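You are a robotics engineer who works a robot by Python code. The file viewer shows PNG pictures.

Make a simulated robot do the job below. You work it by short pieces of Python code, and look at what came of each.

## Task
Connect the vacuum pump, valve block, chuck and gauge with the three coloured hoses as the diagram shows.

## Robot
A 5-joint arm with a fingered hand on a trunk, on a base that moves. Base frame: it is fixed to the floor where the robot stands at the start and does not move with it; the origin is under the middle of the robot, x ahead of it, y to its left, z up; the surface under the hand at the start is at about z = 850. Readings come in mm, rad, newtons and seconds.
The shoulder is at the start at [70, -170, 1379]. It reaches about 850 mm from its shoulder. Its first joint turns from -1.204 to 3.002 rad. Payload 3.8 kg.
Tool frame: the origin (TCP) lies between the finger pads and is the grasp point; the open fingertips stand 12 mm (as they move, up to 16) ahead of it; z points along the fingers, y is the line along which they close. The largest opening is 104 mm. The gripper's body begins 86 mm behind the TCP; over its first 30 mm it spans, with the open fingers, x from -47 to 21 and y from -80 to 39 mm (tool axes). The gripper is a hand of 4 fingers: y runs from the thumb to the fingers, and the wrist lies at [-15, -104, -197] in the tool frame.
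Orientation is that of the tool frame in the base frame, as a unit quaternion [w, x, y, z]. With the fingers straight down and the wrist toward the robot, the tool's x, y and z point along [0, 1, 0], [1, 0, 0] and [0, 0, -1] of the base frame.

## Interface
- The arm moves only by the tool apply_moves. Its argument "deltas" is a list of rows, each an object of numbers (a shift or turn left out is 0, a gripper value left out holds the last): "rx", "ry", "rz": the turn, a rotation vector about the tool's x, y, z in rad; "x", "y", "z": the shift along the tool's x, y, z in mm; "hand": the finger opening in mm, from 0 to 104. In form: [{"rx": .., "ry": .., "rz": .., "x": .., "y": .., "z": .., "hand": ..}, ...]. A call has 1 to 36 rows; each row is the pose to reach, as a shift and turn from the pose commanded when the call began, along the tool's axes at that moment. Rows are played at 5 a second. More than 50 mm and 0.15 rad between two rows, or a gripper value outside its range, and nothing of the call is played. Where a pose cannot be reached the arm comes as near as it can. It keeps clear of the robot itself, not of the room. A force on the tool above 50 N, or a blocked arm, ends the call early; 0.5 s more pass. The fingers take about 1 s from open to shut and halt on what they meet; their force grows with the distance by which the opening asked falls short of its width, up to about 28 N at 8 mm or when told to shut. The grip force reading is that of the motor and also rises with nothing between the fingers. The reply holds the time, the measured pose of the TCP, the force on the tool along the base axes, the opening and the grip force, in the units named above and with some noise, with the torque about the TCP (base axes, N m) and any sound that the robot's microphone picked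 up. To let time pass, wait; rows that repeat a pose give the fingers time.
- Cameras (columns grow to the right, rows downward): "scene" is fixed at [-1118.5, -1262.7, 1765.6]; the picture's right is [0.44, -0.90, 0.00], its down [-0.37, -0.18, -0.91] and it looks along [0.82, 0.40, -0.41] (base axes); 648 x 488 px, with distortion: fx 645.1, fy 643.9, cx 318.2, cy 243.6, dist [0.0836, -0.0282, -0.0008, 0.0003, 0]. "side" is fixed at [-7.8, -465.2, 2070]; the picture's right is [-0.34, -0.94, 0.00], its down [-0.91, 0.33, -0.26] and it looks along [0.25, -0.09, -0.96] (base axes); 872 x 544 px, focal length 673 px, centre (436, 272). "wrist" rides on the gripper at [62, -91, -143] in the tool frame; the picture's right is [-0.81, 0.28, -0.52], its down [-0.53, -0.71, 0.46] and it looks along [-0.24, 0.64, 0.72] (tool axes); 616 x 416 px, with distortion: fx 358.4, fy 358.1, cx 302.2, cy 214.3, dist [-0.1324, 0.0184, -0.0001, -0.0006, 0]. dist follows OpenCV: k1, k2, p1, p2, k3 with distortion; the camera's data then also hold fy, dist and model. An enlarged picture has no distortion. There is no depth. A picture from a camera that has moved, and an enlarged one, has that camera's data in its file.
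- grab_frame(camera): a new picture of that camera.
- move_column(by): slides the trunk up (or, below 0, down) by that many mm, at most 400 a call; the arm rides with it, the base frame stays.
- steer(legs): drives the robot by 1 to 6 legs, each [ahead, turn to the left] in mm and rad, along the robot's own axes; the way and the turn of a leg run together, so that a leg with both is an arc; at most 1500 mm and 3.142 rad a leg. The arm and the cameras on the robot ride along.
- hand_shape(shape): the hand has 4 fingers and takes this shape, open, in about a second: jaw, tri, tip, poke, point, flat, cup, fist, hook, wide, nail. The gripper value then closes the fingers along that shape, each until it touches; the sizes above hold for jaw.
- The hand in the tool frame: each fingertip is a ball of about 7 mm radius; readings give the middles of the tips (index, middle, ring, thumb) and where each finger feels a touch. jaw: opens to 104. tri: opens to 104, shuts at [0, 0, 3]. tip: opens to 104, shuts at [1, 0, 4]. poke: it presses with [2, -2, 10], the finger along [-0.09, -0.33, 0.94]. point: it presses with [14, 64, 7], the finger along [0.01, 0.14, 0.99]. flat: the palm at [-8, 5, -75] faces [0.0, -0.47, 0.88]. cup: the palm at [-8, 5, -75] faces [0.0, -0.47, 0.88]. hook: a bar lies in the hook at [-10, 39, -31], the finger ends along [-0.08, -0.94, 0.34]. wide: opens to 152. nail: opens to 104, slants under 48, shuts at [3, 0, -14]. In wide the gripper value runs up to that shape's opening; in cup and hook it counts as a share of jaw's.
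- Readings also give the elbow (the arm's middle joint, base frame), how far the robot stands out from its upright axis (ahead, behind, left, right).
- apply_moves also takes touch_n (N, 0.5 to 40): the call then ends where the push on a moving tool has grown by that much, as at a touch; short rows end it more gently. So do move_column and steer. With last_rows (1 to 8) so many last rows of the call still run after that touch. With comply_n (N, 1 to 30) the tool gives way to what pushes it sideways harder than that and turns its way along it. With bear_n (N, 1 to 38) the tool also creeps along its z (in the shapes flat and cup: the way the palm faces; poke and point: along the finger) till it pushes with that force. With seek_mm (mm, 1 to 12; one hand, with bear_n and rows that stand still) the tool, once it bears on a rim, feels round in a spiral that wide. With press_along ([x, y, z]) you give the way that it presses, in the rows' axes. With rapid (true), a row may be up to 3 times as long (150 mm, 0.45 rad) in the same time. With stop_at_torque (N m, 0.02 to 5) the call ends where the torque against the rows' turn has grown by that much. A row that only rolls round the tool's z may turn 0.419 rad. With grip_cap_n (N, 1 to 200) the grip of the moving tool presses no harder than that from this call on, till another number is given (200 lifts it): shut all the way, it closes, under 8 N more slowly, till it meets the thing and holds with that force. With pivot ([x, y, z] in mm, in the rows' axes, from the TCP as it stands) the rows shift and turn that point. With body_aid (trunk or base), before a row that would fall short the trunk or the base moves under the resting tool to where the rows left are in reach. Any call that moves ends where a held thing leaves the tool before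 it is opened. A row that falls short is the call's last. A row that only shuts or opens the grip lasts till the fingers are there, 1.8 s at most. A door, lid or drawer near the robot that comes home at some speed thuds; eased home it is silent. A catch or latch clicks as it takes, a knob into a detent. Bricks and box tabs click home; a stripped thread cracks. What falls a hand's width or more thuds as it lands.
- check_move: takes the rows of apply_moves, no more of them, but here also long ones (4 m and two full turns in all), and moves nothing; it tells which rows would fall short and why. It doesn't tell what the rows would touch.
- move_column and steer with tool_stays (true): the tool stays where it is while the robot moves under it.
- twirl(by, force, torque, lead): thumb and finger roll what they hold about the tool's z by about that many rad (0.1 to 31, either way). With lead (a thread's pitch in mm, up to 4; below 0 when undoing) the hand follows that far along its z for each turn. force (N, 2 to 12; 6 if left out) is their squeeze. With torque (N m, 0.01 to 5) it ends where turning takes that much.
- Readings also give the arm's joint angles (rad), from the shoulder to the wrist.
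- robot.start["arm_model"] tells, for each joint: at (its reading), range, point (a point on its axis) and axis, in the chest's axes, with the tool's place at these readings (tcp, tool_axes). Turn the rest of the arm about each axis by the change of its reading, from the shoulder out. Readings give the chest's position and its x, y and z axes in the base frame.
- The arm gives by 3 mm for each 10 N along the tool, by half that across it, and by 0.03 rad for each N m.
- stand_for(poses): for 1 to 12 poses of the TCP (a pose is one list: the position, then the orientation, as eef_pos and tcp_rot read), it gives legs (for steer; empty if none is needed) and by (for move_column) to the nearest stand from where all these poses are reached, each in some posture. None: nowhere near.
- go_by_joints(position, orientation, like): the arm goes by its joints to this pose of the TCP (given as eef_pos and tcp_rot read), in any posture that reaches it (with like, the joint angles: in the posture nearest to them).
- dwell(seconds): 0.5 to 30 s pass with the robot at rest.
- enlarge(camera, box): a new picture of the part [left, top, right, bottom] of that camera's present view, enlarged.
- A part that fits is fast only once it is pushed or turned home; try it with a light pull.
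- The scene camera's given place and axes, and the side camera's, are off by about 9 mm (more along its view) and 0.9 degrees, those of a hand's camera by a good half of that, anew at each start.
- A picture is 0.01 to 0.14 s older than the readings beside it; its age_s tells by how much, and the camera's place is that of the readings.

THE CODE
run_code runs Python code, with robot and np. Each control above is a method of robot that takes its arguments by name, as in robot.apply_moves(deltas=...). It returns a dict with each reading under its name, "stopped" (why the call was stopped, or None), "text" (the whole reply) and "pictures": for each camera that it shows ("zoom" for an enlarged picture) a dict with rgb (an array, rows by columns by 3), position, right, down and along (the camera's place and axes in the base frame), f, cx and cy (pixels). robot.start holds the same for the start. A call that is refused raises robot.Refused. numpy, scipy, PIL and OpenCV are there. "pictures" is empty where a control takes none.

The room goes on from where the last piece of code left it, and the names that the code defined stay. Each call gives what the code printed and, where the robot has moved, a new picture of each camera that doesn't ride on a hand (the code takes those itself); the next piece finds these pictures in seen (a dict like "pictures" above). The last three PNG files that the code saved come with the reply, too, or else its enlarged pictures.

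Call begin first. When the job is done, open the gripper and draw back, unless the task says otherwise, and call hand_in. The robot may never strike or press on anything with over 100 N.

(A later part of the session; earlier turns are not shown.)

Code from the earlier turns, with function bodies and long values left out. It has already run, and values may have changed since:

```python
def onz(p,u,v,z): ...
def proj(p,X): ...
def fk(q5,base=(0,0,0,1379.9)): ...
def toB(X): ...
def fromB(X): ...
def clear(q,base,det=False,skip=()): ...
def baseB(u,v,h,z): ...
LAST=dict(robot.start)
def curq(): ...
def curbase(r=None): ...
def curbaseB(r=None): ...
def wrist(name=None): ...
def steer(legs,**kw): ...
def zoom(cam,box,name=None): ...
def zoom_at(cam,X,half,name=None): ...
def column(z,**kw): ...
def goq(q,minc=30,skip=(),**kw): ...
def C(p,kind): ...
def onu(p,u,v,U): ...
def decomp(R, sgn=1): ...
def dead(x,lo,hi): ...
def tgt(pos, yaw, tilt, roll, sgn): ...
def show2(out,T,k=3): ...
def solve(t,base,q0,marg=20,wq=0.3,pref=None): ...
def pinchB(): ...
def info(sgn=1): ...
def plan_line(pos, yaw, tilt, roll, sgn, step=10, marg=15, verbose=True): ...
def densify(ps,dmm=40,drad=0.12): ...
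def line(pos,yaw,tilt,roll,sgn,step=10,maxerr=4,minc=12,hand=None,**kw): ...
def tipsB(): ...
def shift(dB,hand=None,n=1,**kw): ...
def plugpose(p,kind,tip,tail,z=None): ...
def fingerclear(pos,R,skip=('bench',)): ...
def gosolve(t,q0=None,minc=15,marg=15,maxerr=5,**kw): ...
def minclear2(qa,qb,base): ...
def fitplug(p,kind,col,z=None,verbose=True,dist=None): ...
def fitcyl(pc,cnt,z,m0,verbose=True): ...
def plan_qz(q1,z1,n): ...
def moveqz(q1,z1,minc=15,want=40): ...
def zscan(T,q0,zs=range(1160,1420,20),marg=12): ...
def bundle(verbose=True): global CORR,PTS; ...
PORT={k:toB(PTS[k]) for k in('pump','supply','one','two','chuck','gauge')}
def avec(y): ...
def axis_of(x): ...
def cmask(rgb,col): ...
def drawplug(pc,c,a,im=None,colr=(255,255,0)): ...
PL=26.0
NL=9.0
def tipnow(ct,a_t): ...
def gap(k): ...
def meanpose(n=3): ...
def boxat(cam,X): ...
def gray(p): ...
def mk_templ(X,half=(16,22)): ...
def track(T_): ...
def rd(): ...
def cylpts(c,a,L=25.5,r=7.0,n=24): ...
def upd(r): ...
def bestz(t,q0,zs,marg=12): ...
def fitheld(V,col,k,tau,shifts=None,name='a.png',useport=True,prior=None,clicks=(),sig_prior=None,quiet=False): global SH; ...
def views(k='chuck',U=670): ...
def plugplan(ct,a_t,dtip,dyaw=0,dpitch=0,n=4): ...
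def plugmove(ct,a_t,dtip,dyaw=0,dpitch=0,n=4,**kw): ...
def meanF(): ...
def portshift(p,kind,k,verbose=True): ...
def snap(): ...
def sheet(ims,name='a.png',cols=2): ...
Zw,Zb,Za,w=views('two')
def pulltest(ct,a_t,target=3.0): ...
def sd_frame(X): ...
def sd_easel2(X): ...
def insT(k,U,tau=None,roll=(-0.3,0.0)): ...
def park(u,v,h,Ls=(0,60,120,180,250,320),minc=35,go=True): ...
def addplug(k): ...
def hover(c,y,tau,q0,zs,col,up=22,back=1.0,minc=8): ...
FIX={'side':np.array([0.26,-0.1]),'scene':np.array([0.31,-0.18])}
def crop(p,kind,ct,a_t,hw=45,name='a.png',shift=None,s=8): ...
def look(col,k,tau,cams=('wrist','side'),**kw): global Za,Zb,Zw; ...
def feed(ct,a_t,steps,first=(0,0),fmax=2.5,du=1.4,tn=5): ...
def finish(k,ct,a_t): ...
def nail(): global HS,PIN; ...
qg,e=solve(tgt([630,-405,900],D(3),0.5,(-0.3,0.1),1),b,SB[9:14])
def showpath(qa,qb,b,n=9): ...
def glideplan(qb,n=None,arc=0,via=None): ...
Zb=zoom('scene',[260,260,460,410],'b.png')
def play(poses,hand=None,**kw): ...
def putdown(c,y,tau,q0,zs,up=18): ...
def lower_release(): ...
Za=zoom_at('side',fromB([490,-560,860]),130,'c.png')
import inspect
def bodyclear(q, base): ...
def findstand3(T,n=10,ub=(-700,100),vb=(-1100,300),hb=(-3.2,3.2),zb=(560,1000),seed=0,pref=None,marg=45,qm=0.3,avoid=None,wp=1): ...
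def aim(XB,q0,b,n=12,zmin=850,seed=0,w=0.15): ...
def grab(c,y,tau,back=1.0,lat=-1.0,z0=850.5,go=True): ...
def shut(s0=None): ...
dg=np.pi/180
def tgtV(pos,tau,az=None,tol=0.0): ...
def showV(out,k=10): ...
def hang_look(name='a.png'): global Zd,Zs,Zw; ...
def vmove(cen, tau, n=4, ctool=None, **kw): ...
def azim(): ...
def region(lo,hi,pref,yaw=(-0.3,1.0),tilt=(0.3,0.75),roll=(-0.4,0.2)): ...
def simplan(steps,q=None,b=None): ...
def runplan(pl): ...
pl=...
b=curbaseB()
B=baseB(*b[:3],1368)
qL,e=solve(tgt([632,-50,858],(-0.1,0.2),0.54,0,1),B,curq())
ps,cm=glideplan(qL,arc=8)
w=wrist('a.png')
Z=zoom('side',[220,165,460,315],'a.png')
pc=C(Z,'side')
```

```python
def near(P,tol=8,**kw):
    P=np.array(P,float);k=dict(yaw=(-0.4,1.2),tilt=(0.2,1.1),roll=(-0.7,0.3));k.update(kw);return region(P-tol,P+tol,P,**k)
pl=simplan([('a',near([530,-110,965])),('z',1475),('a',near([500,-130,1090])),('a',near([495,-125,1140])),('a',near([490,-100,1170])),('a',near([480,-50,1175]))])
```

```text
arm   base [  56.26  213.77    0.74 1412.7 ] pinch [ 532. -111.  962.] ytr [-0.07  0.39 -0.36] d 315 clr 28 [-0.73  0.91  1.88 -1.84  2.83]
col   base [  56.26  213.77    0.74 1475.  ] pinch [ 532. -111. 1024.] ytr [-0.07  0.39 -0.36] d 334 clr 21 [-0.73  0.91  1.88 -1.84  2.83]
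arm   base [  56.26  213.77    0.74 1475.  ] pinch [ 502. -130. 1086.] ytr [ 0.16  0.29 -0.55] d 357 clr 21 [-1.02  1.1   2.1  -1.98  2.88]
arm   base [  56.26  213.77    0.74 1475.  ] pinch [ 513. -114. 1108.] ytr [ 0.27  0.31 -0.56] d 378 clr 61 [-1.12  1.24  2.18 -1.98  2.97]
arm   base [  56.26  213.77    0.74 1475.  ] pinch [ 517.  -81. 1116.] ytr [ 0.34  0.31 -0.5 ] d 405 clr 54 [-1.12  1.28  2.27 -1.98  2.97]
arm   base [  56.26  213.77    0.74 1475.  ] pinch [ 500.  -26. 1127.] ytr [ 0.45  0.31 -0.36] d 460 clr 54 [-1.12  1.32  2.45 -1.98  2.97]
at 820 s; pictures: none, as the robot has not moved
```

```python
for Lb in (120,200):
    print('--- back',Lb)
    pl=simplan([('a',near([590,-70,925],tilt=(0.4,1.1))),('s',(-Lb,0)),('z',1475),('a',near([500,-130,1090],tilt=(0.5,1.2),yaw=(-0.4,1.5))),('a',near([495,-125,1140],tilt=(0.5,1.2),yaw=(-0.4,1.5))),('a',near([485,-100,1175],tilt=(0.5,1.2),yaw=(-0.4,1.5))),('a',near([475,-50,1180],tilt=(0.5,1.2),yaw=(-0.4,1.5)))])
```

```text
--- back 120
arm   base [  56.26  213.77    0.74 1412.7 ] pinch [591. -70. 924.] ytr [-0.02  0.48 -0.12] d 332 clr 28 [-0.59  0.86  1.74 -1.56  2.82]
steer base [ -32.11  132.58    0.74 1412.7 ] pinch [ 503. -151.  924.] ytr [-0.02  0.48 -0.12] d 285 clr 46 [-0.59  0.86  1.74 -1.56  2.82]
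col   base [ -32.11  132.58    0.74 1475.  ] pinch [ 503. -151.  986.] ytr [-0.02  0.48 -0.12] d 298 clr 46 [-0.59  0.86  1.74 -1.56  2.82]
arm   base [ -32.11  132.58    0.74 1475.  ] pinch [ 502. -130. 1088.] ytr [ 0.02  0.54 -0.3 ] d 358 clr 67 [-0.66  1.04  2.04 -1.91  2.85]
arm   base [ -32.11  132.58    0.74 1475.  ] pinch [ 498. -124. 1136.] ytr [ 0.21  0.52 -0.45] d 392 clr 77 [-0.85  1.25  2.2  -1.98  2.9 ]
arm   base [ -32.11  132.58    0.74 1475.  ] pinch [ 497.  -89. 1161.] ytr [ 0.42  0.49 -0.47] d 432 clr 74 [-0.97  1.43  2.33 -1.98  2.97]
arm   base [ -32.11  132.58    0.74 1475.  ] pinch [ 479.  -46. 1173.] ytr [ 0.51  0.5  -0.36] d 477 clr 75 [-0.96  1.45  2.46 -1.98  2.97]
--- back 200
arm   base [  56.26  213.77    0.74 1412.7 ] pinch [591. -70. 924.] ytr [-0.02  0.48 -0.12] d 332 clr 28 [-0.59  0.86  1.74 -1.56  2.82]
steer base [ -91.02   78.45    0.74 1412.7 ] pinch [ 444. -205.  924.] ytr [-0.02  0.48 -0.12] d 279 clr 45 [-0.59  0.86  1.74 -1.56  2.82]
col   base [ -91.02   78.45    0.74 1475.  ] pinch [ 444. -205.  986.] ytr [-0.02  0.48 -0.12] d 292 clr 45 [-0.59  0.86  1.74 -1.56  2.82]
arm   base [ -91.02   78.45    0.74 1475.  ] pinch [ 501. -130. 1088.] ytr [ 0.12  0.65 -0.11] d 359 clr 85 [-0.53  1.03  1.99 -1.7   2.84]
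arm   base [ -91.02   78.45    0.74 1475.  ] pinch [ 496. -125. 1139.] ytr [ 0.12  0.68 -0.21] d 394 clr 80 [-0.55  1.13  2.12 -1.87  2.85]
arm   base [ -91.02   78.45    0.74 1475.  ] pinch [ 486. -100. 1174.] ytr [ 0.16  0.72 -0.21] d 437 clr 83 [-0.55  1.18  2.25 -1.97  2.86]
arm   base [ -91.02   78.45    0.74 1475.  ] pinch [ 475.  -50. 1180.] ytr [ 0.28  0.75 -0.07] d 479 clr 93 [-0.51  1.14  2.35 -1.9   2.85]
at 820 s; pictures: none, as the robot has not moved
```

```python
kw=dict(tilt=(0.5,1.2),yaw=(-0.4,1.5))
pl=simplan([('a',near([590,-70,925],tilt=(0.4,1.1))),('s',(-200,0)),('z',1470),('a',near([490,-140,1080],**kw))])
runplan(pl);print(meanF())
Z=zoom_at('scene',fromB([480,-290,900]),70,'a.png')
```

```text
arm   base [  56.26  213.77    0.74 1412.7 ] pinch [591. -70. 924.] ytr [-0.02  0.48 -0.12] d 332 clr 28 [-0.59  0.86  1.74 -1.56  2.82]
steer base [ -91.02   78.45    0.74 1412.7 ] pinch [ 444. -205.  924.] ytr [-0.02  0.48 -0.12] d 279 clr 45 [-0.59  0.86  1.74 -1.56  2.82]
col   base [ -91.02   78.45    0.74 1470.  ] pinch [ 444. -205.  981.] ytr [-0.02  0.48 -0.12] d 290 clr 45 [-0.59  0.86  1.74 -1.56  2.82]
arm   base [ -91.02   78.45    0.74 1470.  ] pinch [ 491. -140. 1078.] ytr [ 0.1   0.62 -0.14] d 351 clr 97 [-0.55  1.03  1.99 -1.72  2.84]
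Traceback (most recent call last):
  File "code170", line 3, in <module>
    runplan(pl);print(meanF())
    ~~~~~~~^^^^
  File "code164", line 6, in runplan
    r=steer([list(v)]) if k=='s' else column(v) if k=='z' else goq(v)
                                                               ~~~^^^
  File "code18", line 6, in goq
    if m<minc: raise Exception('clearance %.0f'%m)
               ^^^^^^^^^^^^^^^^^^^^^^^^^^^^^^^^^^^
Exception: clearance 28
at 820 s; pictures: none, as the robot has not moved
```

```python
def runplan(pl,minc=20):
    for k,v in pl:
        r=steer([list(v)]) if k=='s' else column(v) if k=='z' else goq(v,minc=minc)
        info()
        if r and r['stopped']: raise Exception('stopped')
runplan(pl);print(meanF())
Z=zoom_at('scene',fromB([480,-290,900]),70,'a.png')
```

```text
t 820.7 stop None pinch [588.1 -68.6 925.2] ytr [-0.018  0.476 -0.119] F [ 0.8 -0.5  0.4] w 6.8 g 24.0 q [-0.6   0.87  1.75 -1.56  2.83] z 1412.7 clr 62
t 822.5 stop None pinch [ 439.6 -203.3  925.4] ytr [-0.025  0.474 -0.124] F [-0.1  0.7  0.9] w 6.8 g 24.3 q [-0.6   0.86  1.75 -1.57  2.82] z 1413.4 clr 86
t 823.8 stop None pinch [ 438.9 -205.6  980.3] ytr [-0.026  0.476 -0.125] F [-0.1 -0.9  0.9] w 6.8 g 24.1 q [-0.6   0.87  1.76 -1.57  2.82] z 1466.3 clr 133
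t 825.0 stop None pinch [ 490.4 -139.6 1075.9] ytr [ 0.095  0.619 -0.134] F [-1.  -0.6  0. ] w 6.8 g 23.7 q [-0.55  1.03  2.   -1.73  2.83] z 1466.3 clr 118
[-0.093 -0.315  0.17 ]
at 826 s; pictures: scene, side, a.png
```

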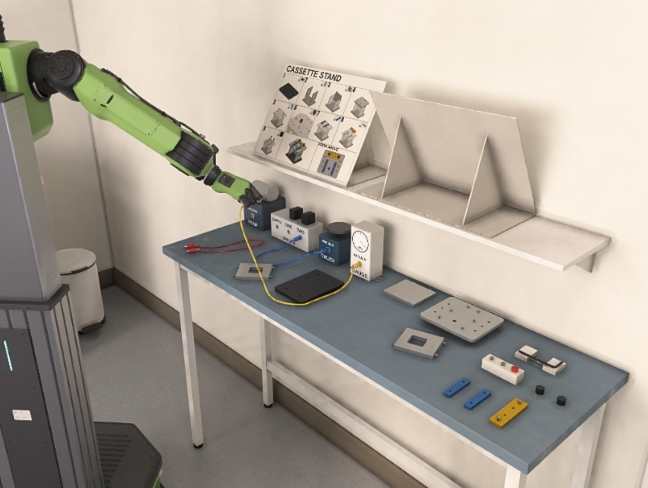

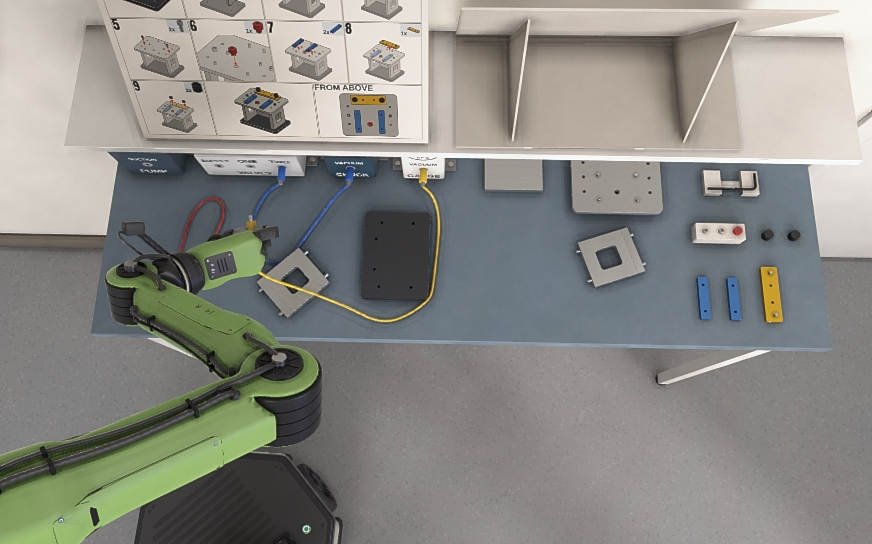

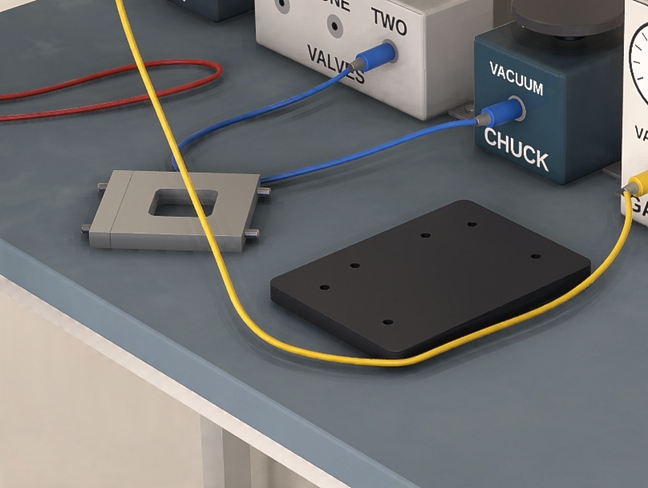

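```python
ims=[]
for P in ([470,-140,1140],[465,-125,1185]):
    pl=simplan([('a',near(P,**kw))]);r=goq(pl[0][1],touch_n=3);info();print(meanF());ims.append(zoom_at('scene',fromB([480,-290,900]),70))
    if r['stopped']:break
sheet(ims)
```

```text
arm   base [ -92.41   80.98    0.74 1466.4 ] pinch [ 471. -140. 1138.] ytr [ 0.09  0.65 -0.29] d 394 clr 100 [-0.6   1.15  2.17 -1.98  2.85]
t 828.7 stop None pinch [ 469.  -140.6 1139.5] ytr [ 0.083  0.646 -0.282] F [ 0.4 -0.4 -0.4] w 6.8 g 23.9 q [-0.61  1.14  2.17 -1.98  2.86] z 1469.8 clr 145
[-0.494  0.195 -0.08 ]
arm   base [ -91.18   81.14    0.74 1469.8 ] pinch [ 470. -122. 1178.] ytr [ 0.28  0.67 -0.39] d 431 clr 107 [-0.79  1.38  2.3  -1.98  2.97]
t 831.5 stop None pinch [ 469.3 -120.6 1177.7] ytr [ 0.278  0.673 -0.389] F [-1.4  0.5 -1.2] w 6.8 g 24.1 q [-0.79  1.38  2.31 -1.99  2.98] z 1467.1 clr 152
[-0.16 -0.03 -0.21]
at 832 s; pictures: scene, side, a.png
```

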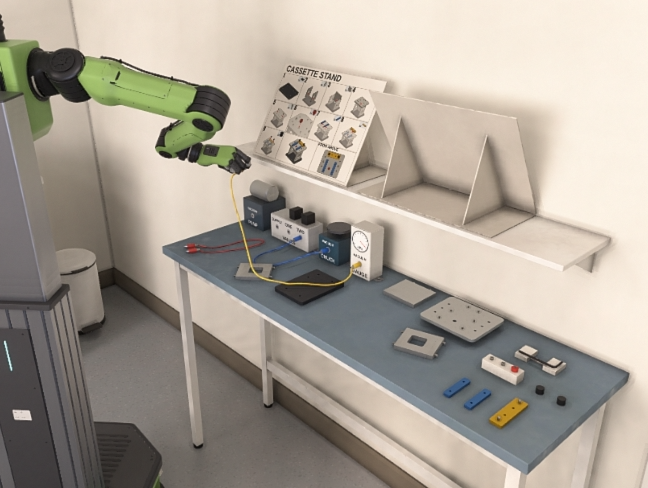

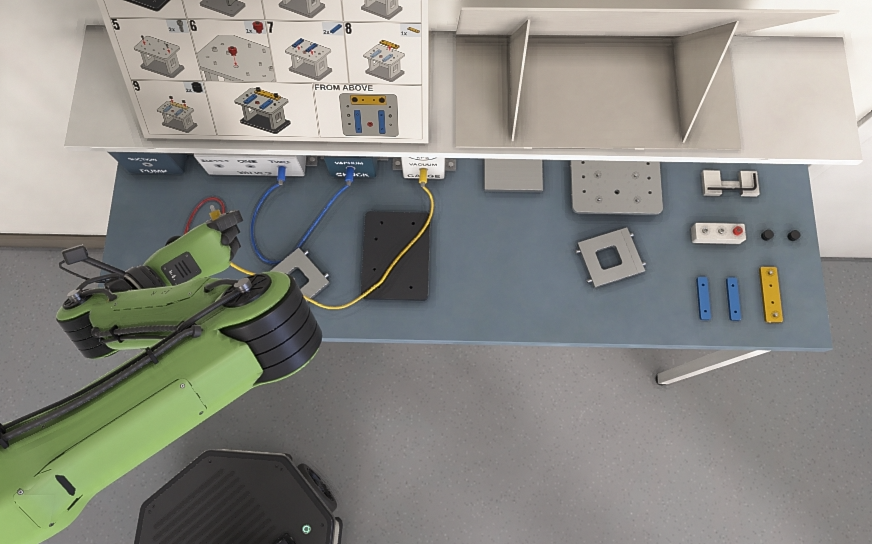

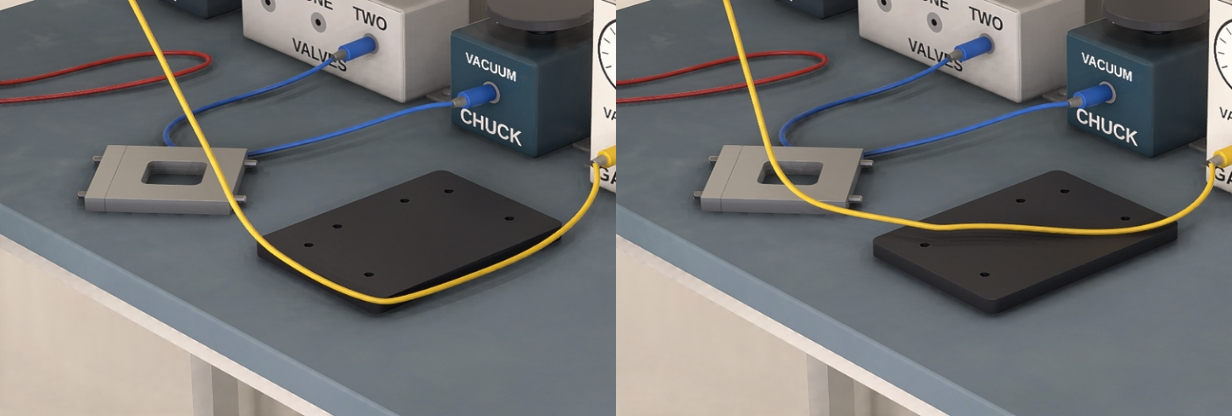

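```python
kw2=dict(tilt=(0.45,1.0),yaw=(-0.2,0.6),roll=(-0.45,0.1))
pl=simplan([('a',near([440,-130,1085],**kw2)),('s',(100,0)),('z',1412),('a',near([510,-120,965],**kw2)),('s',(103,0))])
runplan(pl);print(curbaseB());sheet([snap()])
```

```text
arm   base [ -90.4    80.79    0.74 1467.1 ] pinch [ 439. -130. 1087.] ytr [ 0.29  0.55 -0.16] d 387 clr 108 [-0.81  1.17  2.2  -1.71  2.94]
steer base [ -16.27  147.9     0.74 1467.1 ] pinch [ 513.  -63. 1087.] ytr [ 0.29  0.55 -0.16] d 406 clr 64 [-0.81  1.17  2.2  -1.71  2.94]
col   base [ -16.27  147.9     0.74 1412.  ] pinch [ 513.  -63. 1032.] ytr [ 0.29  0.55 -0.16] d 384 clr 64 [-0.81  1.17  2.2  -1.71  2.94]
arm   base [ -16.27  147.9     0.74 1412.  ] pinch [ 509. -120.  967.] ytr [ 0.17  0.5  -0.13] d 317 clr 89 [-0.79  1.03  1.96 -1.55  2.92]
steer base [  60.09  217.03    0.74 1412.  ] pinch [585. -51. 967.] ytr [ 0.17  0.5  -0.13] d 358 clr 30 [-0.79  1.03  1.96 -1.55  2.92]
t 833.3 stop None pinch [ 441.5 -132.5 1087.4] ytr [ 0.282  0.557 -0.167] F [-0.1 -0.   0. ] w 6.8 g 24.3 q [-0.8   1.17  2.19 -1.71  2.94] z 1467.5 clr 164
t 835.1 stop None pinch [ 514.7  -64.9 1087.2] ytr [ 0.281  0.557 -0.164] F [ 0.2 -0.   0.3] w 6.8 g 24.0 q [-0.8   1.17  2.19 -1.71  2.93] z 1467.9 clr 89
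t 836.3 stop None pinch [ 517.2  -64.1 1031.1] ytr [ 0.281  0.557 -0.164] F [0.8 0.1 0.1] w 6.8 g 24.2 q [-0.8   1.17  2.19 -1.71  2.93] z 1411.9 clr 97
t 837.3 stop None pinch [ 509.1 -117.3  964.7] ytr [ 0.165  0.495 -0.129] F [-0.2  0.7 -0.3] w 6.8 g 24.0 q [-0.78  1.03  1.96 -1.55  2.91] z 1412.0 clr 91
t 838.8 stop None pinch [585.3 -49.5 967.8] ytr [ 0.163  0.497 -0.128] F [ 0.1  1.1 -0.8] w 6.8 g 23.8 q [-0.78  1.03  1.97 -1.55  2.91] z 1410.5 clr 30
[  62.17   219.818    0.731 1410.5  ]
at 839 s; pictures: scene, side, a.png
```

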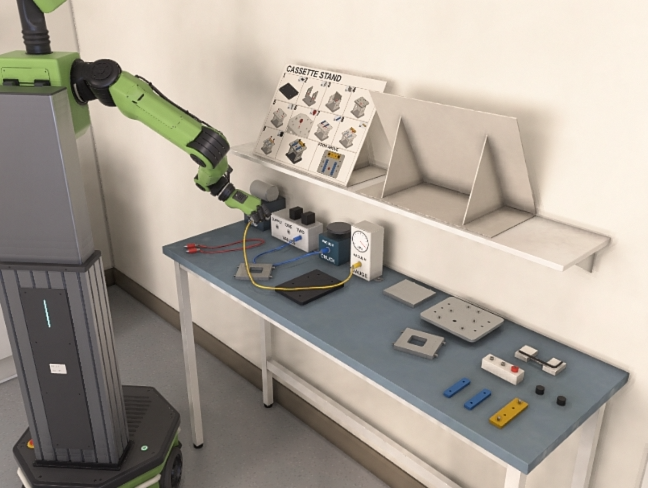

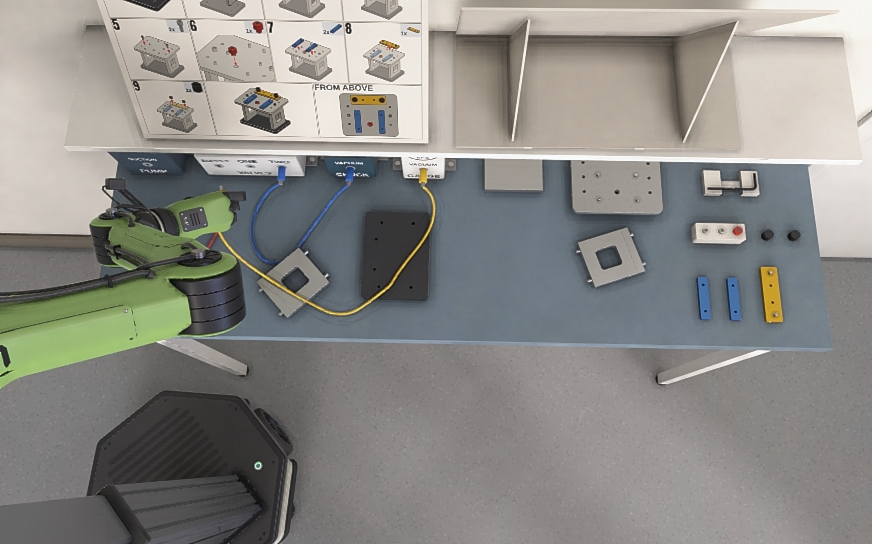

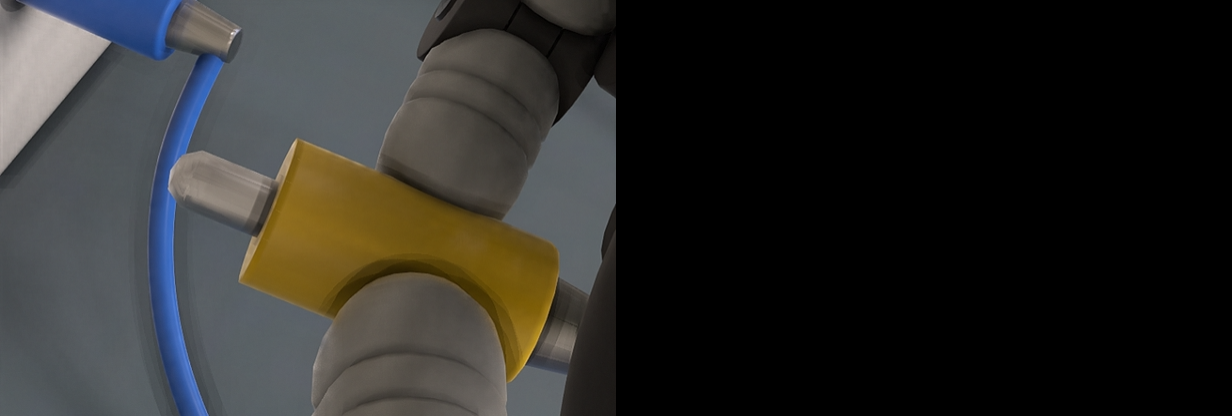

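```python
b=curbaseB();B=baseB(*b[:3],1368);qL,e=solve(tgt([639,-53,858],(-0.1,0.15),0.55,0,1),B,qL);print(qL,e,np.round(decomp(fk(qL,B)[1]),2),{k:v for k,v in clear(qL,B,det=True).items() if v[0]<30})
ps,cm=glideplan(qL)
assert cm>15
r=play(densify(ps));info()
column(curbase()[3]-(pinchB()[2]-870),touch_n=3);info()
upd(robot.apply_moves(deltas=[{'hand':0}]*4,grip_cap_n=7));s0=snap()
column(curbase()[3]-(pinchB()[2]-858),touch_n=4);print(meanF());info();print(LAST['touch']);s1=snap()
for i in range(5):
    F=meanF();print(F.round(1),pinchB().round(1),LAST['gripper_width'],LAST['touch'])
    if F[2]>3.8: break
    upd(robot.move_column(by=-1.5))
sheet([s0,s1],'b.png')
ct,a_t,dd=look('yellow','one',0.5,cams=('wrist',),useport=False)
```

```text
[-0.422  0.803  1.564 -1.433  2.824] 0.09807572450592039 [-0.1   0.55  0.  ] {'bench': (-2, 10), 'plug_two': (21, 12), 'apron': (21, 10)}
glide n 8 clr 27 ytr [[0.13, 0.51, -0.11], [0.06, 0.53, -0.07], [-0.01, 0.54, -0.04], [-0.07, 0.55, -0.01]]
t 840.9 stop None pinch [638.2 -55.1 899.7] ytr [-0.098  0.543  0.   ] F [-0.5 -1.  -0.1] w 6.8 g 24.3 q [-0.41  0.8   1.55 -1.43  2.81] z 1411.2 clr 28
t 843.2 stop None pinch [638.2 -55.7 869.7] ytr [-0.099  0.541  0.002] F [-1.1 -0.5  0.2] w 6.8 g 24.3 q [-0.41  0.8   1.55 -1.43  2.81] z 1384.2 clr 43
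COL STOPPED the force on the tool changed by as much as was asked; the commanded pose is now the measured one
[ 0.154 -0.369  1.26 ]
t 846.6 stop None pinch [638.8 -54.7 859.9] ytr [-0.098  0.543  0.   ] F [ 0.6 -0.2  0.8] w 8.2 g 3.4 q [-0.41  0.8   1.56 -1.43  2.81] z 1370.9 clr 33
[[3.2, 6.9, -13.2], None, None, [0.5, -7.6, -12.6]]
[ 0.5 -0.   1.1] [638.9 -54.7 859.9] 8.6 [[2.7, 5.6, -13.2], None, None, [1.9, -7.9, -12.7]]
[-0.1 -0.5  3.2] [640.3 -54.3 859.9] 8.3 [[2.8, 6.2, -12.0], None, None, [2.3, -7.9, -12.4]]
[ 1.2 -0.9  5.9] [640.7 -54.2 858.5] 8.6 [[3.1, 5.7, -12.0], None, None, [2.9, -8.0, -14.0]]
centre tool [  4.18  -0.57 -11.98] axis tool [ 0.838 -0.023  0.545] tau 0.577 | yaw -4.4 pitch -1.9 deg tip-port [-16.42  12.95 -39.11]
at 850 s; pictures: scene, side, b.png, a.png
```

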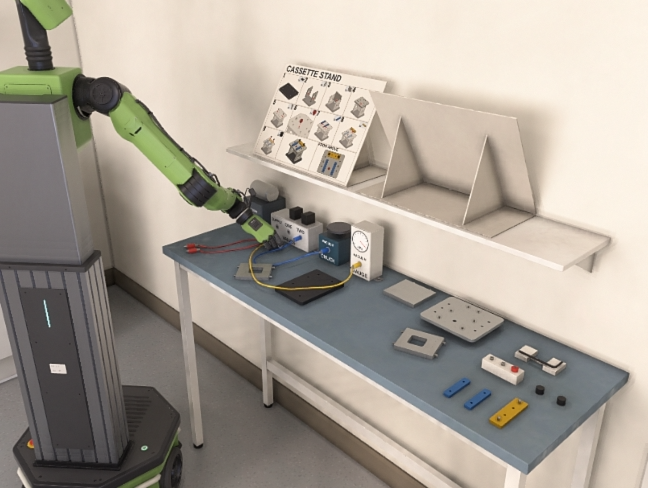

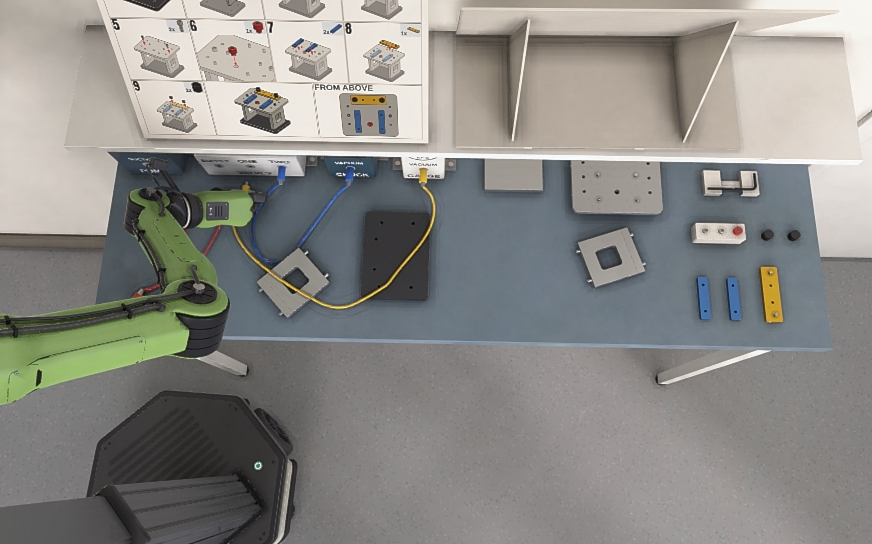

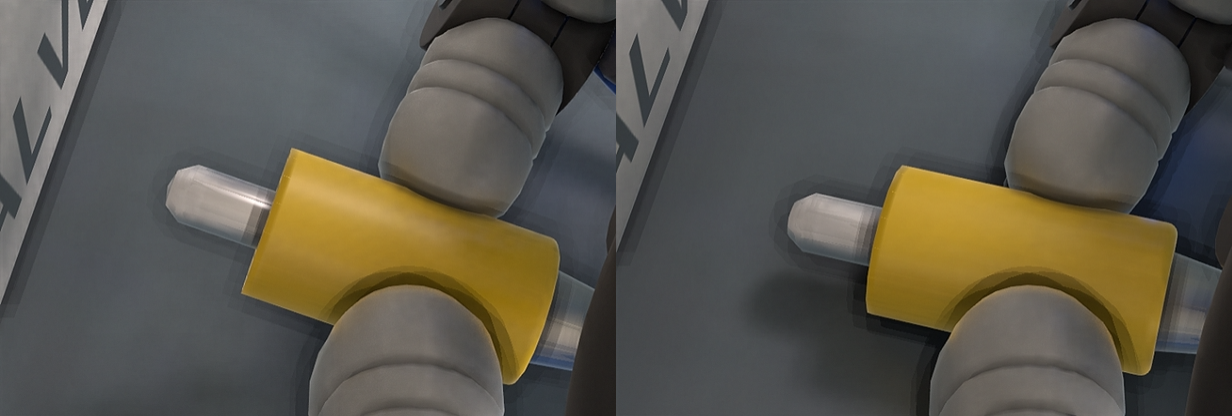

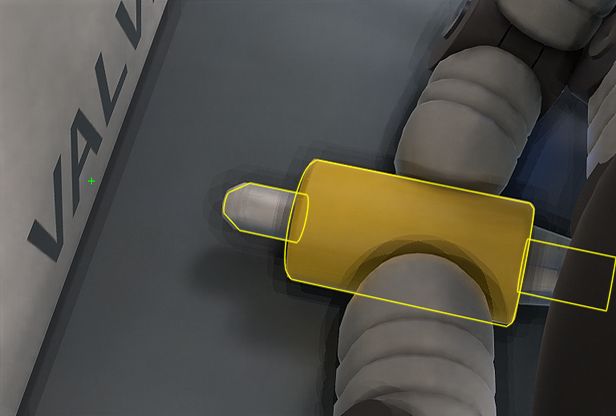

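```python
upd(robot.apply_moves(deltas=[{'hand':11.7}]*2,grip_cap_n=10));F=meanF();print(F,LAST['touch'],LAST['gripper_width'])
if F[2]<2.5: upd(robot.move_column(by=-1.2));print(meanF(),LAST['touch'])
shut()
column(curbase()[3]+(896-pinchB()[2]));info()
ct,a_t,dd=look('yellow','one',0.55,cams=('wrist','side'),name='b.png')
```

```text
[-0.37  -0.015  1.07 ] [[2.2, 6.7, -12.9], [-11.4, 5.0, -24.0], None, [3.0, -7.5, -13.5]] 13.1
[-0.136 -0.064  2.74 ] [[1.9, 7.0, -14.4], [-10.4, 6.3, -23.7], None, [1.4, -11.6, -10.3]]
t 856.0 stop None pinch [639.7 -55.1 858.3] ytr [-0.099  0.543  0.003] F [0.1 0.4 0.5] w 10.2 g 9.8 q [-0.41  0.8   1.55 -1.43  2.81] z 1370.9 clr 30
[[3.0, 12.2, -14.0], [-9.0, -1.9, -58.4], [-25.2, -4.0, -66.2], [3.1, -12.3, -14.7]] [[2.9, 7.9, -15.3], None, None, [2.8, -6.9, -15.0]]
t 859.8 stop None pinch [638.3 -54.4 864.3] ytr [-0.1    0.545 -0.001] F [ 0.   0.  -0.8] w 8.9 g 23.7 q [-0.41  0.8   1.56 -1.44  2.81] z 1373.9 clr 36
[[2.8, 10.8, -14.1], [-9.0, -1.9, -58.4], [-25.2, -4.0, -66.2], [2.4, -11.7, -16.9]] [[3.5, 6.9, -15.2], None, None, [3.6, -7.0, -15.1]]
t 860.8 stop None pinch [639.2 -54.  894.9] ytr [-0.1    0.545 -0.001] F [ 0.2  1.2 -0.4] w 8.9 g 24.3 q [-0.41  0.8   1.56 -1.43  2.81] z 1406.6 clr 30
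wrist port offset mm [ 1.93 -1.05] score 0.35 px [123.6  70.6]
side port offset mm [0.48 0.17] score 0.36 px [454.4 240.4]
centre tool [  7.81  -0.93 -12.08] axis tool [ 0.924 -0.151  0.353] tau 0.365 | yaw 3.1 pitch 10.1 deg tip-port [-15.22  16.07   4.14]
at 861 s; pictures: scene, side, a.png, b.png
```

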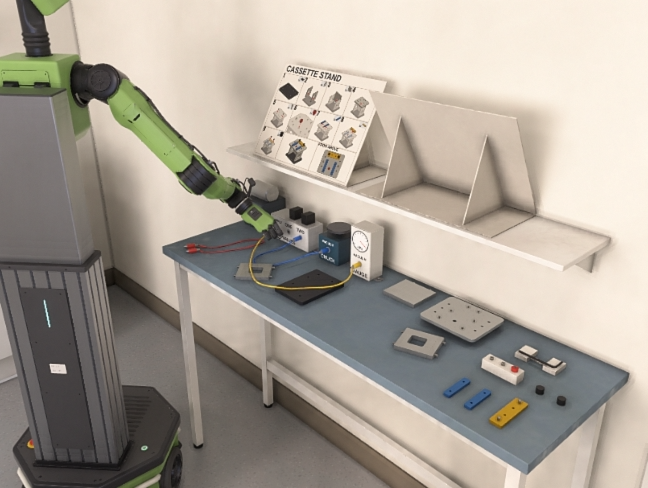

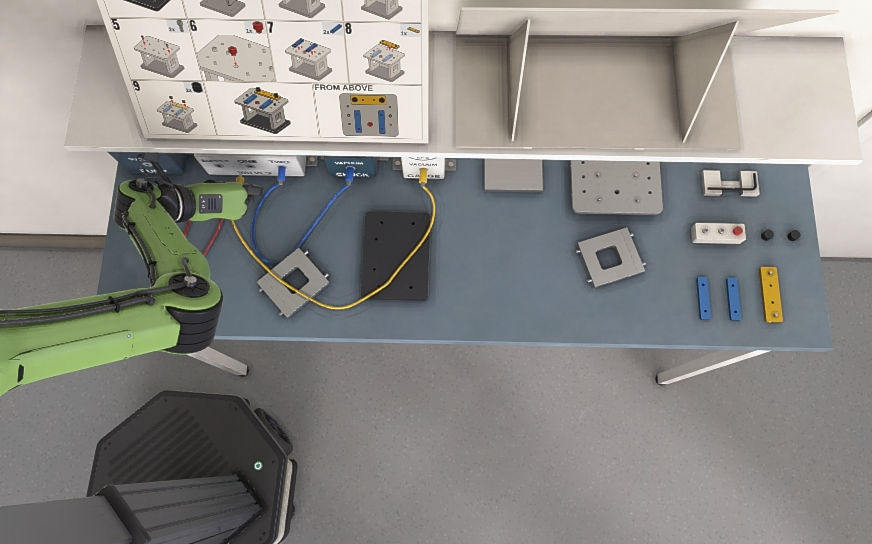

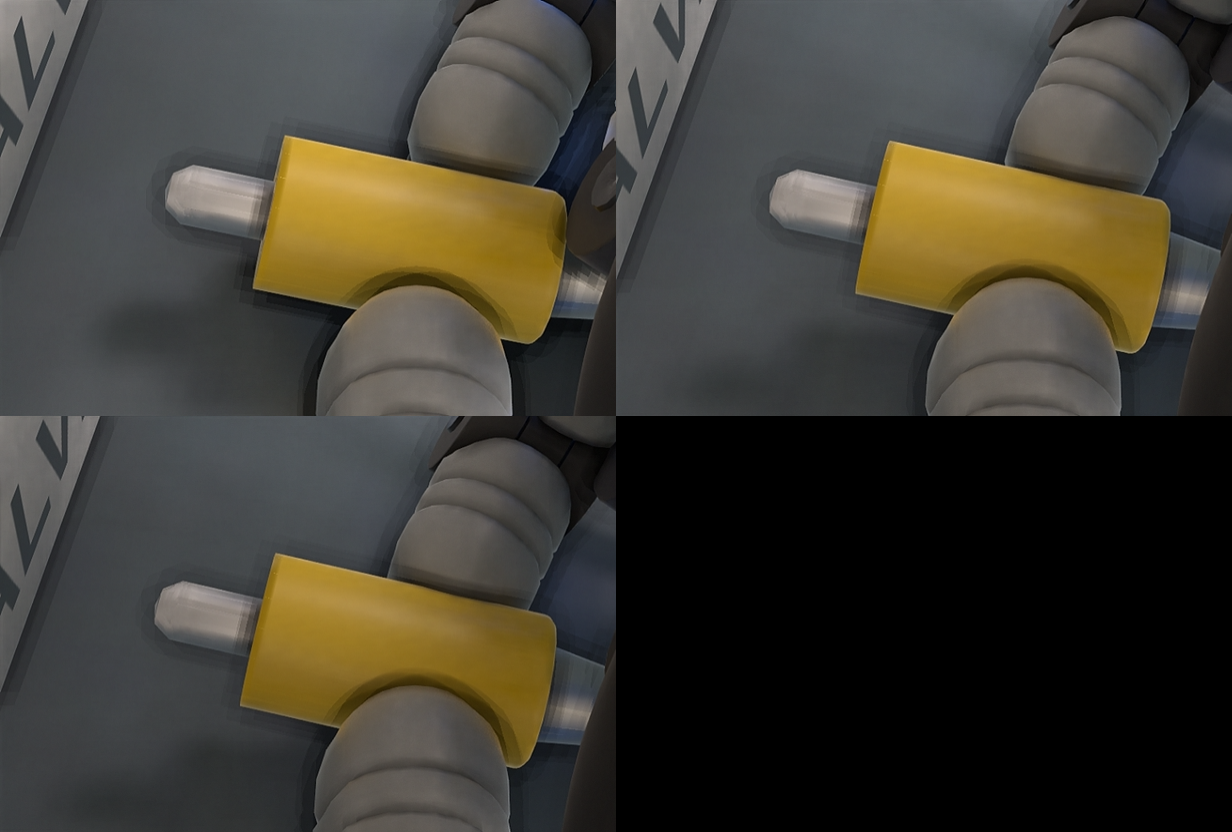

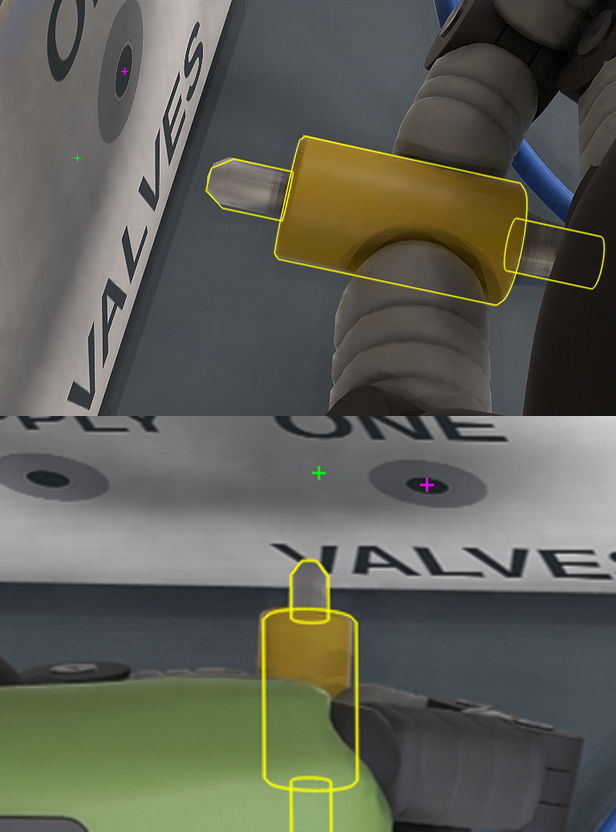

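```python
def insP(k,ct,a_t,du=0.0):
    # plug tip at depth du relative to the port face, axis along +u
    def f(p,R):
        a=toB(R@a_t);return np.r_[toB(p+R@(ct+(PL/2+NL)*a_t))-PORT[k]-[du,0,0],200*a[1],200*a[2]]
    f.sgn=1;return f
b=curbaseB()
for z in (1340,1360,1380,1400,1420):
    B=baseB(*b[:3],z);q,e=solve(insP('one',ct,a_t,9),B,curq(),marg=0);print(z,q.round(2),'e %.1f'%e,np.round(decomp(fk(q,B)[1]),2),{k:v for k,v in clear(q,B,det=True).items() if v[0]<30})
```

```text
1340 [-0.25  0.86  1.54 -1.79  2.54] e 0.5 [-0.16  0.41 -0.27] {'bench': (26, 14), 'bracket': (28, 21), 'motor': (-6, 21), 'valve': (4, 14), 'plug_two': (15, 11)}
1360 [-0.24  0.83  1.48 -1.73  2.55] e 0.2 [-0.16  0.4  -0.23] {'bench': (28, 14), 'bracket': (24, 21), 'motor': (-2, 21), 'valve': (4, 14), 'plug_two': (14, 11)}
1380 [-0.22  0.8   1.43 -1.66  2.55] e 0.0 [-0.15  0.39 -0.19] {'bracket': (19, 21), 'motor': (2, 21), 'valve': (4, 14), 'plug_two': (14, 11)}
1400 [-0.21  0.78  1.37 -1.59  2.55] e 0.0 [-0.15  0.39 -0.16] {'bracket': (15, 21), 'motor': (6, 21), 'valve': (4, 14), 'plug_two': (13, 11)}
1420 [-0.19  0.75  1.3  -1.51  2.55] e 0.0 [-0.15  0.38 -0.12] {'bracket': (11, 21), 'motor': (11, 21), 'valve': (4, 14), 'plug_two': (13, 11)}
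at 861 s; pictures: none, as the robot has not moved
```

```python
crop(Za,'side',ct,a_t,hw=55,name='a.png',shift=SH['side'],s=6)
crop(Zb,'scene',ct,a_t,hw=55,name='b.png',shift=FIX['scene'],s=6)
m=cmask(Za['rgb'],'yellow');u=proj(C(Za,'side'),fromB(pinchB()))[0].astype(int);print(m[u[1]-60:u[1]+30,u[0]-40:u[0]+40].sum(),Za['rgb'][u[1]-38,u[0]-28:u[0]+28:4].tolist())
```

```text
px per mm 19.13615167253747 origin 340 224
px per mm 10.837501879494486 origin 238 133
1603 [[65, 73, 78], [112, 100, 72], [115, 90, 27], [127, 101, 32], [133, 105, 33], [137, 109, 35], [138, 111, 34], [142, 115, 42], [140, 114, 42], [138, 111, 40], [132, 106, 34], [131, 106, 34], [127, 104, 45], [63, 66, 69]]
at 861 s; pictures: a.png, b.png
```

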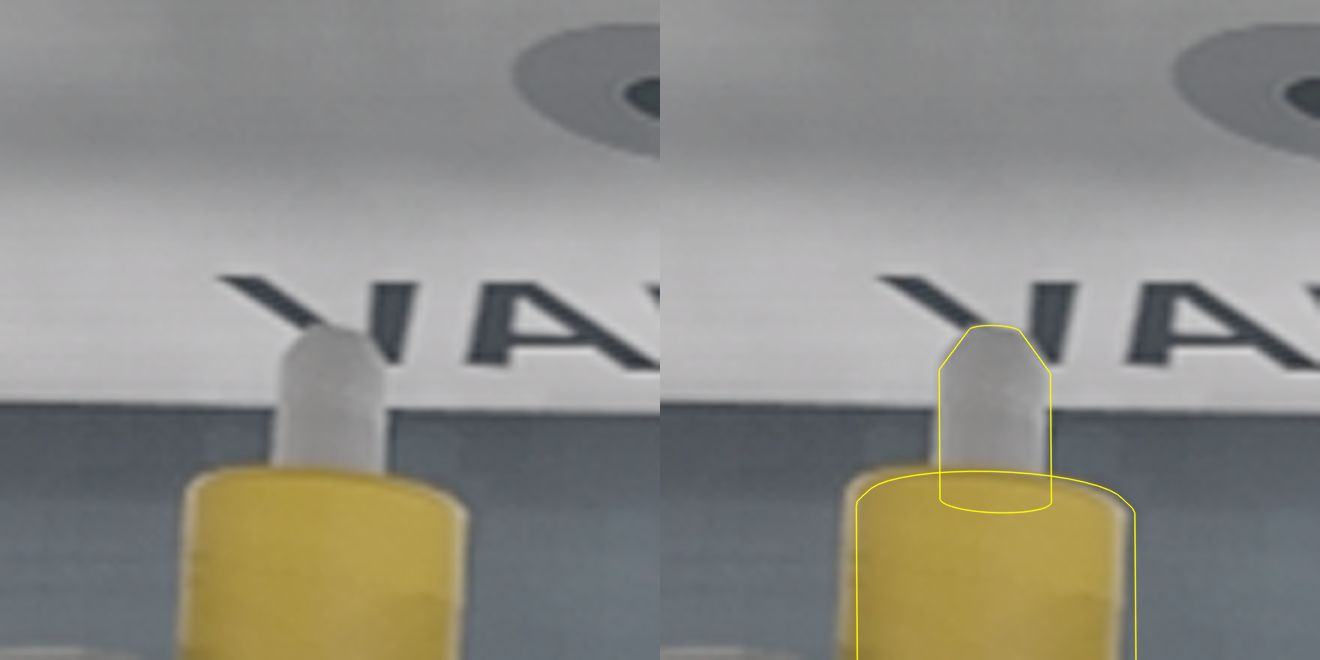

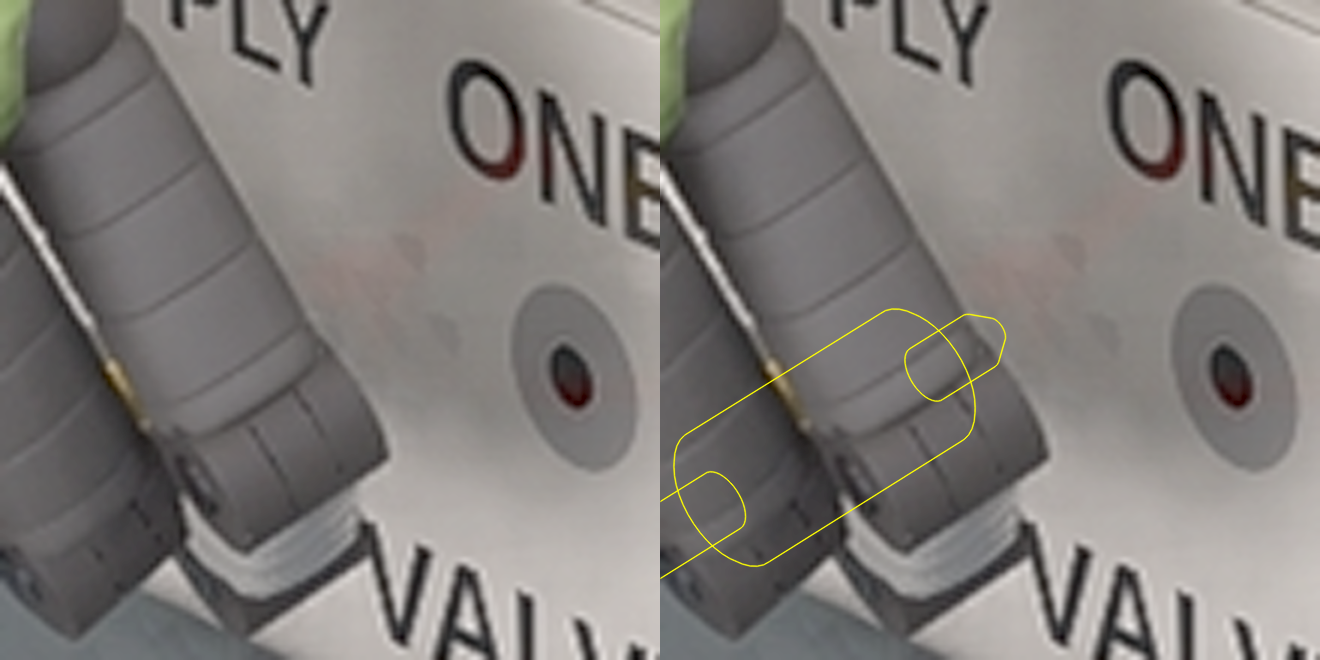

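```python
src=inspect.getsource(fitheld)
src=src.replace("        ct=R.T@(c-p);a_t=R.T@a\n        if prior","        o.append(midres(c,a,ML))\n        ct=R.T@(c-p);a_t=R.T@a\n        if prior")
src=src.replace("    def f(x,sc,det=False):","    ML=midline(data,col)\n    def f(x,sc,det=False):")
def midline(data,col):
    for pc,kind,sup,ppm,m in data:
        if kind!='side' or sup is None: continue
        rgb=pc['rgb'].astype(float);ch={'yellow':(rgb[...,0]+rgb[...,1])/2-rgb[...,2],'red':rgb[...,0]-(rgb[...,1]+rgb[...,2])/2,'blue':rgb[...,2]-rgb[...,0]}[col];pts=[]
        for y in np.nonzero(m.any(1))[0]:
            xs=np.nonzero(m[y])[0];wd=(xs[-1]-xs[0]+1)/ppm
            if not 13.2<wd<15.5: continue
            x0,x1=xs[0],xs[-1];e=[]
            for xe,sg in ((x0,1),(x1,-1)):
                pr=ch[y,xe-4*sg:xe+5*sg:sg];lo,hi=pr[:2].mean(),pr[-2:].mean();fr=np.clip((pr-lo)/(hi-lo+1e-6),0,1);e.append(xe-4*sg+sg*((1-fr).sum()-0.5))
            pts.append(((e[0]+e[1])/2,y,(e[1]-e[0])/ppm))
        if len(pts)<6: return None
        pts=np.array(pts);pts=pts[np.abs(pts[:,2]-np.median(pts[:,2]))<0.25];print('side rows',len(pts),'len %.1f'%((pts[-1,1]-pts[0,1])/ppm),'width %.2f'%np.median(pts[:,2]))
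        return pc,ppm,pts
def midres(c,a,ML):
    if ML is None: return np.zeros(1)
    pc,ppm,pts=ML;A_,B_=proj(pc,np.array([c-13*a,c+13*a]));d=(B_-A_)/np.linalg.norm(B_-A_)
    return ((pts[:,0]-A_[0])*d[1]-(pts[:,1]-A_[1])*d[0])/ppm/0.06
exec(src,globals())
ct,a_t,dd=fitheld([(Zw,'wrist'),(Za,'side')],'yellow','one',0.45,name='b.png')
crop(Za,'side',ct,a_t,hw=55,name='a.png',shift=SH['side'],s=5)
for z in (1380,1400,1420):
    B=baseB(*b[:3],z);q,e=solve(insP('one',ct,a_t,9),B,curq(),marg=0);print(z,q.round(2),'e %.1f'%e,np.round(decomp(fk(q,B)[1]),2),{k:v for k,v in clear(q,B,det=True).items() if v[0]<30})
```

```text
wrist port offset mm [ 1.93 -1.05] score 0.35 px [123.6  70.6]
side port offset mm [0.48 0.17] score 0.36 px [454.4 240.4]
side rows 25 len 7.5 width 14.21
centre tool [  8.05  -1.79 -13.05] axis tool [ 0.918 -0.108  0.382] tau 0.394 | yaw 0.6 pitch 8.5 deg tip-port [-15.3   16.01   4.48]
px per mm 15.959017888181197 origin 340 224
1380 [-0.27  0.82  1.46 -1.61  2.57] e 0.0 [-0.11  0.41 -0.18] {'bench': (29, 14), 'bracket': (19, 21), 'motor': (6, 21), 'valve': (6, 14), 'plug_two': (12, 11)}
1400 [-0.25  0.79  1.4  -1.54  2.57] e 0.0 [-0.11  0.41 -0.14] {'bracket': (15, 21), 'motor': (10, 21), 'valve': (6, 14), 'plug_two': (11, 11)}
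1420 [-0.23  0.76  1.33 -1.46  2.57] e 0.0 [-0.11  0.41 -0.1 ] {'bracket': (11, 21), 'motor': (15, 21), 'valve': (6, 14), 'plug_two': (11, 11)}
at 861 s; pictures: b.png, a.png
```

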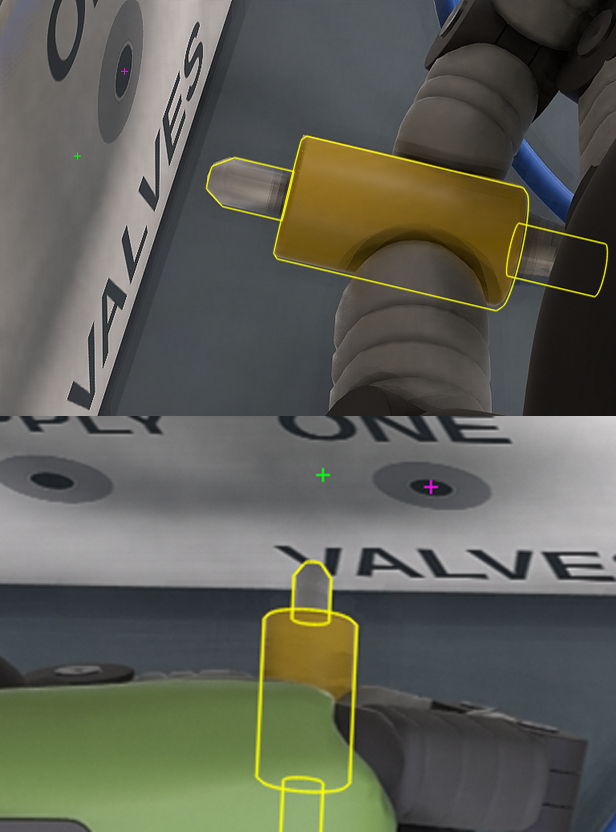

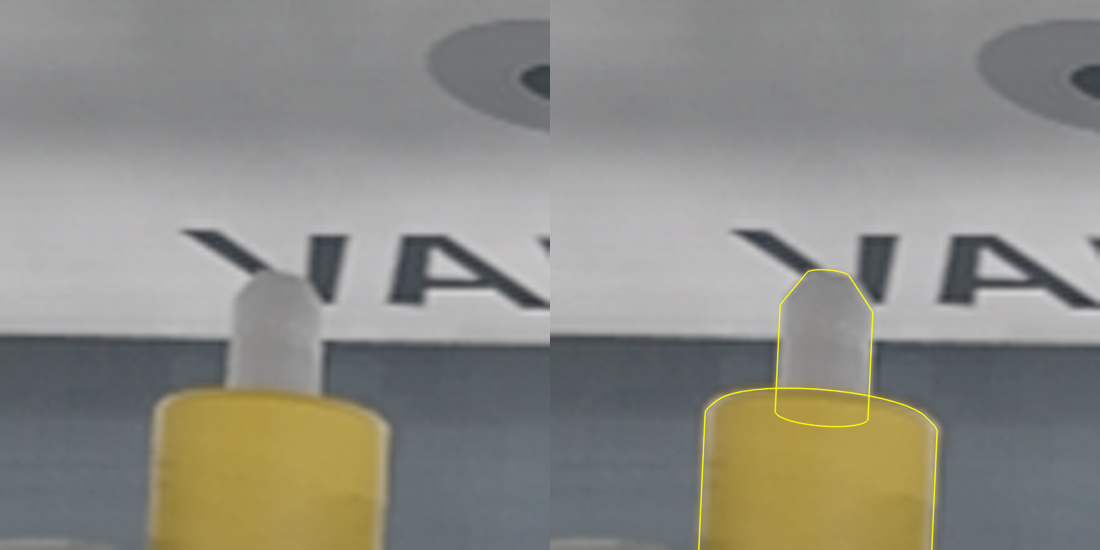

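```python
t0_=tipnow(ct,a_t)[0];column(curbase()[3]+8);t1_=tipnow(ct,a_t)[0];d_=dd+(t1_-t0_)
plugmove(ct,a_t,[3,-d_[1],-d_[2]],-0.6*dg,-8.0*dg,n=6,touch_n=3);info()
ct,a_t,dd=look('yellow','one',0.4,cams=('wrist','side'))
```

```text
asked [  3.   -15.11 -12.54] read [  2.51 -13.61 -12.31] F [ 0.3 -0.5 -0.6] g 24.6 stop None []
t 864.2 stop None pinch [642.1 -68.4 894.8] ytr [-0.107  0.418 -0.116] F [ 0.3 -0.5 -0.6] w 8.9 g 24.6 q [-0.31  0.77  1.44 -1.51  2.63] z 1413.2 clr 20
wrist port offset mm [0.02 0.2 ] score 0.18 px [ 92.8 155.5]
side port offset mm [0.38 0.17] score 0.35 px [454.1 240.4]
centre tool [  8.45  -0.18 -12.64] axis tool [ 0.926 -0.141  0.35 ] tau 0.361 | yaw 2.3 pitch 2.3 deg tip-port [-11.72   0.6    0.94]
at 865 s; pictures: scene, side, a.png
```

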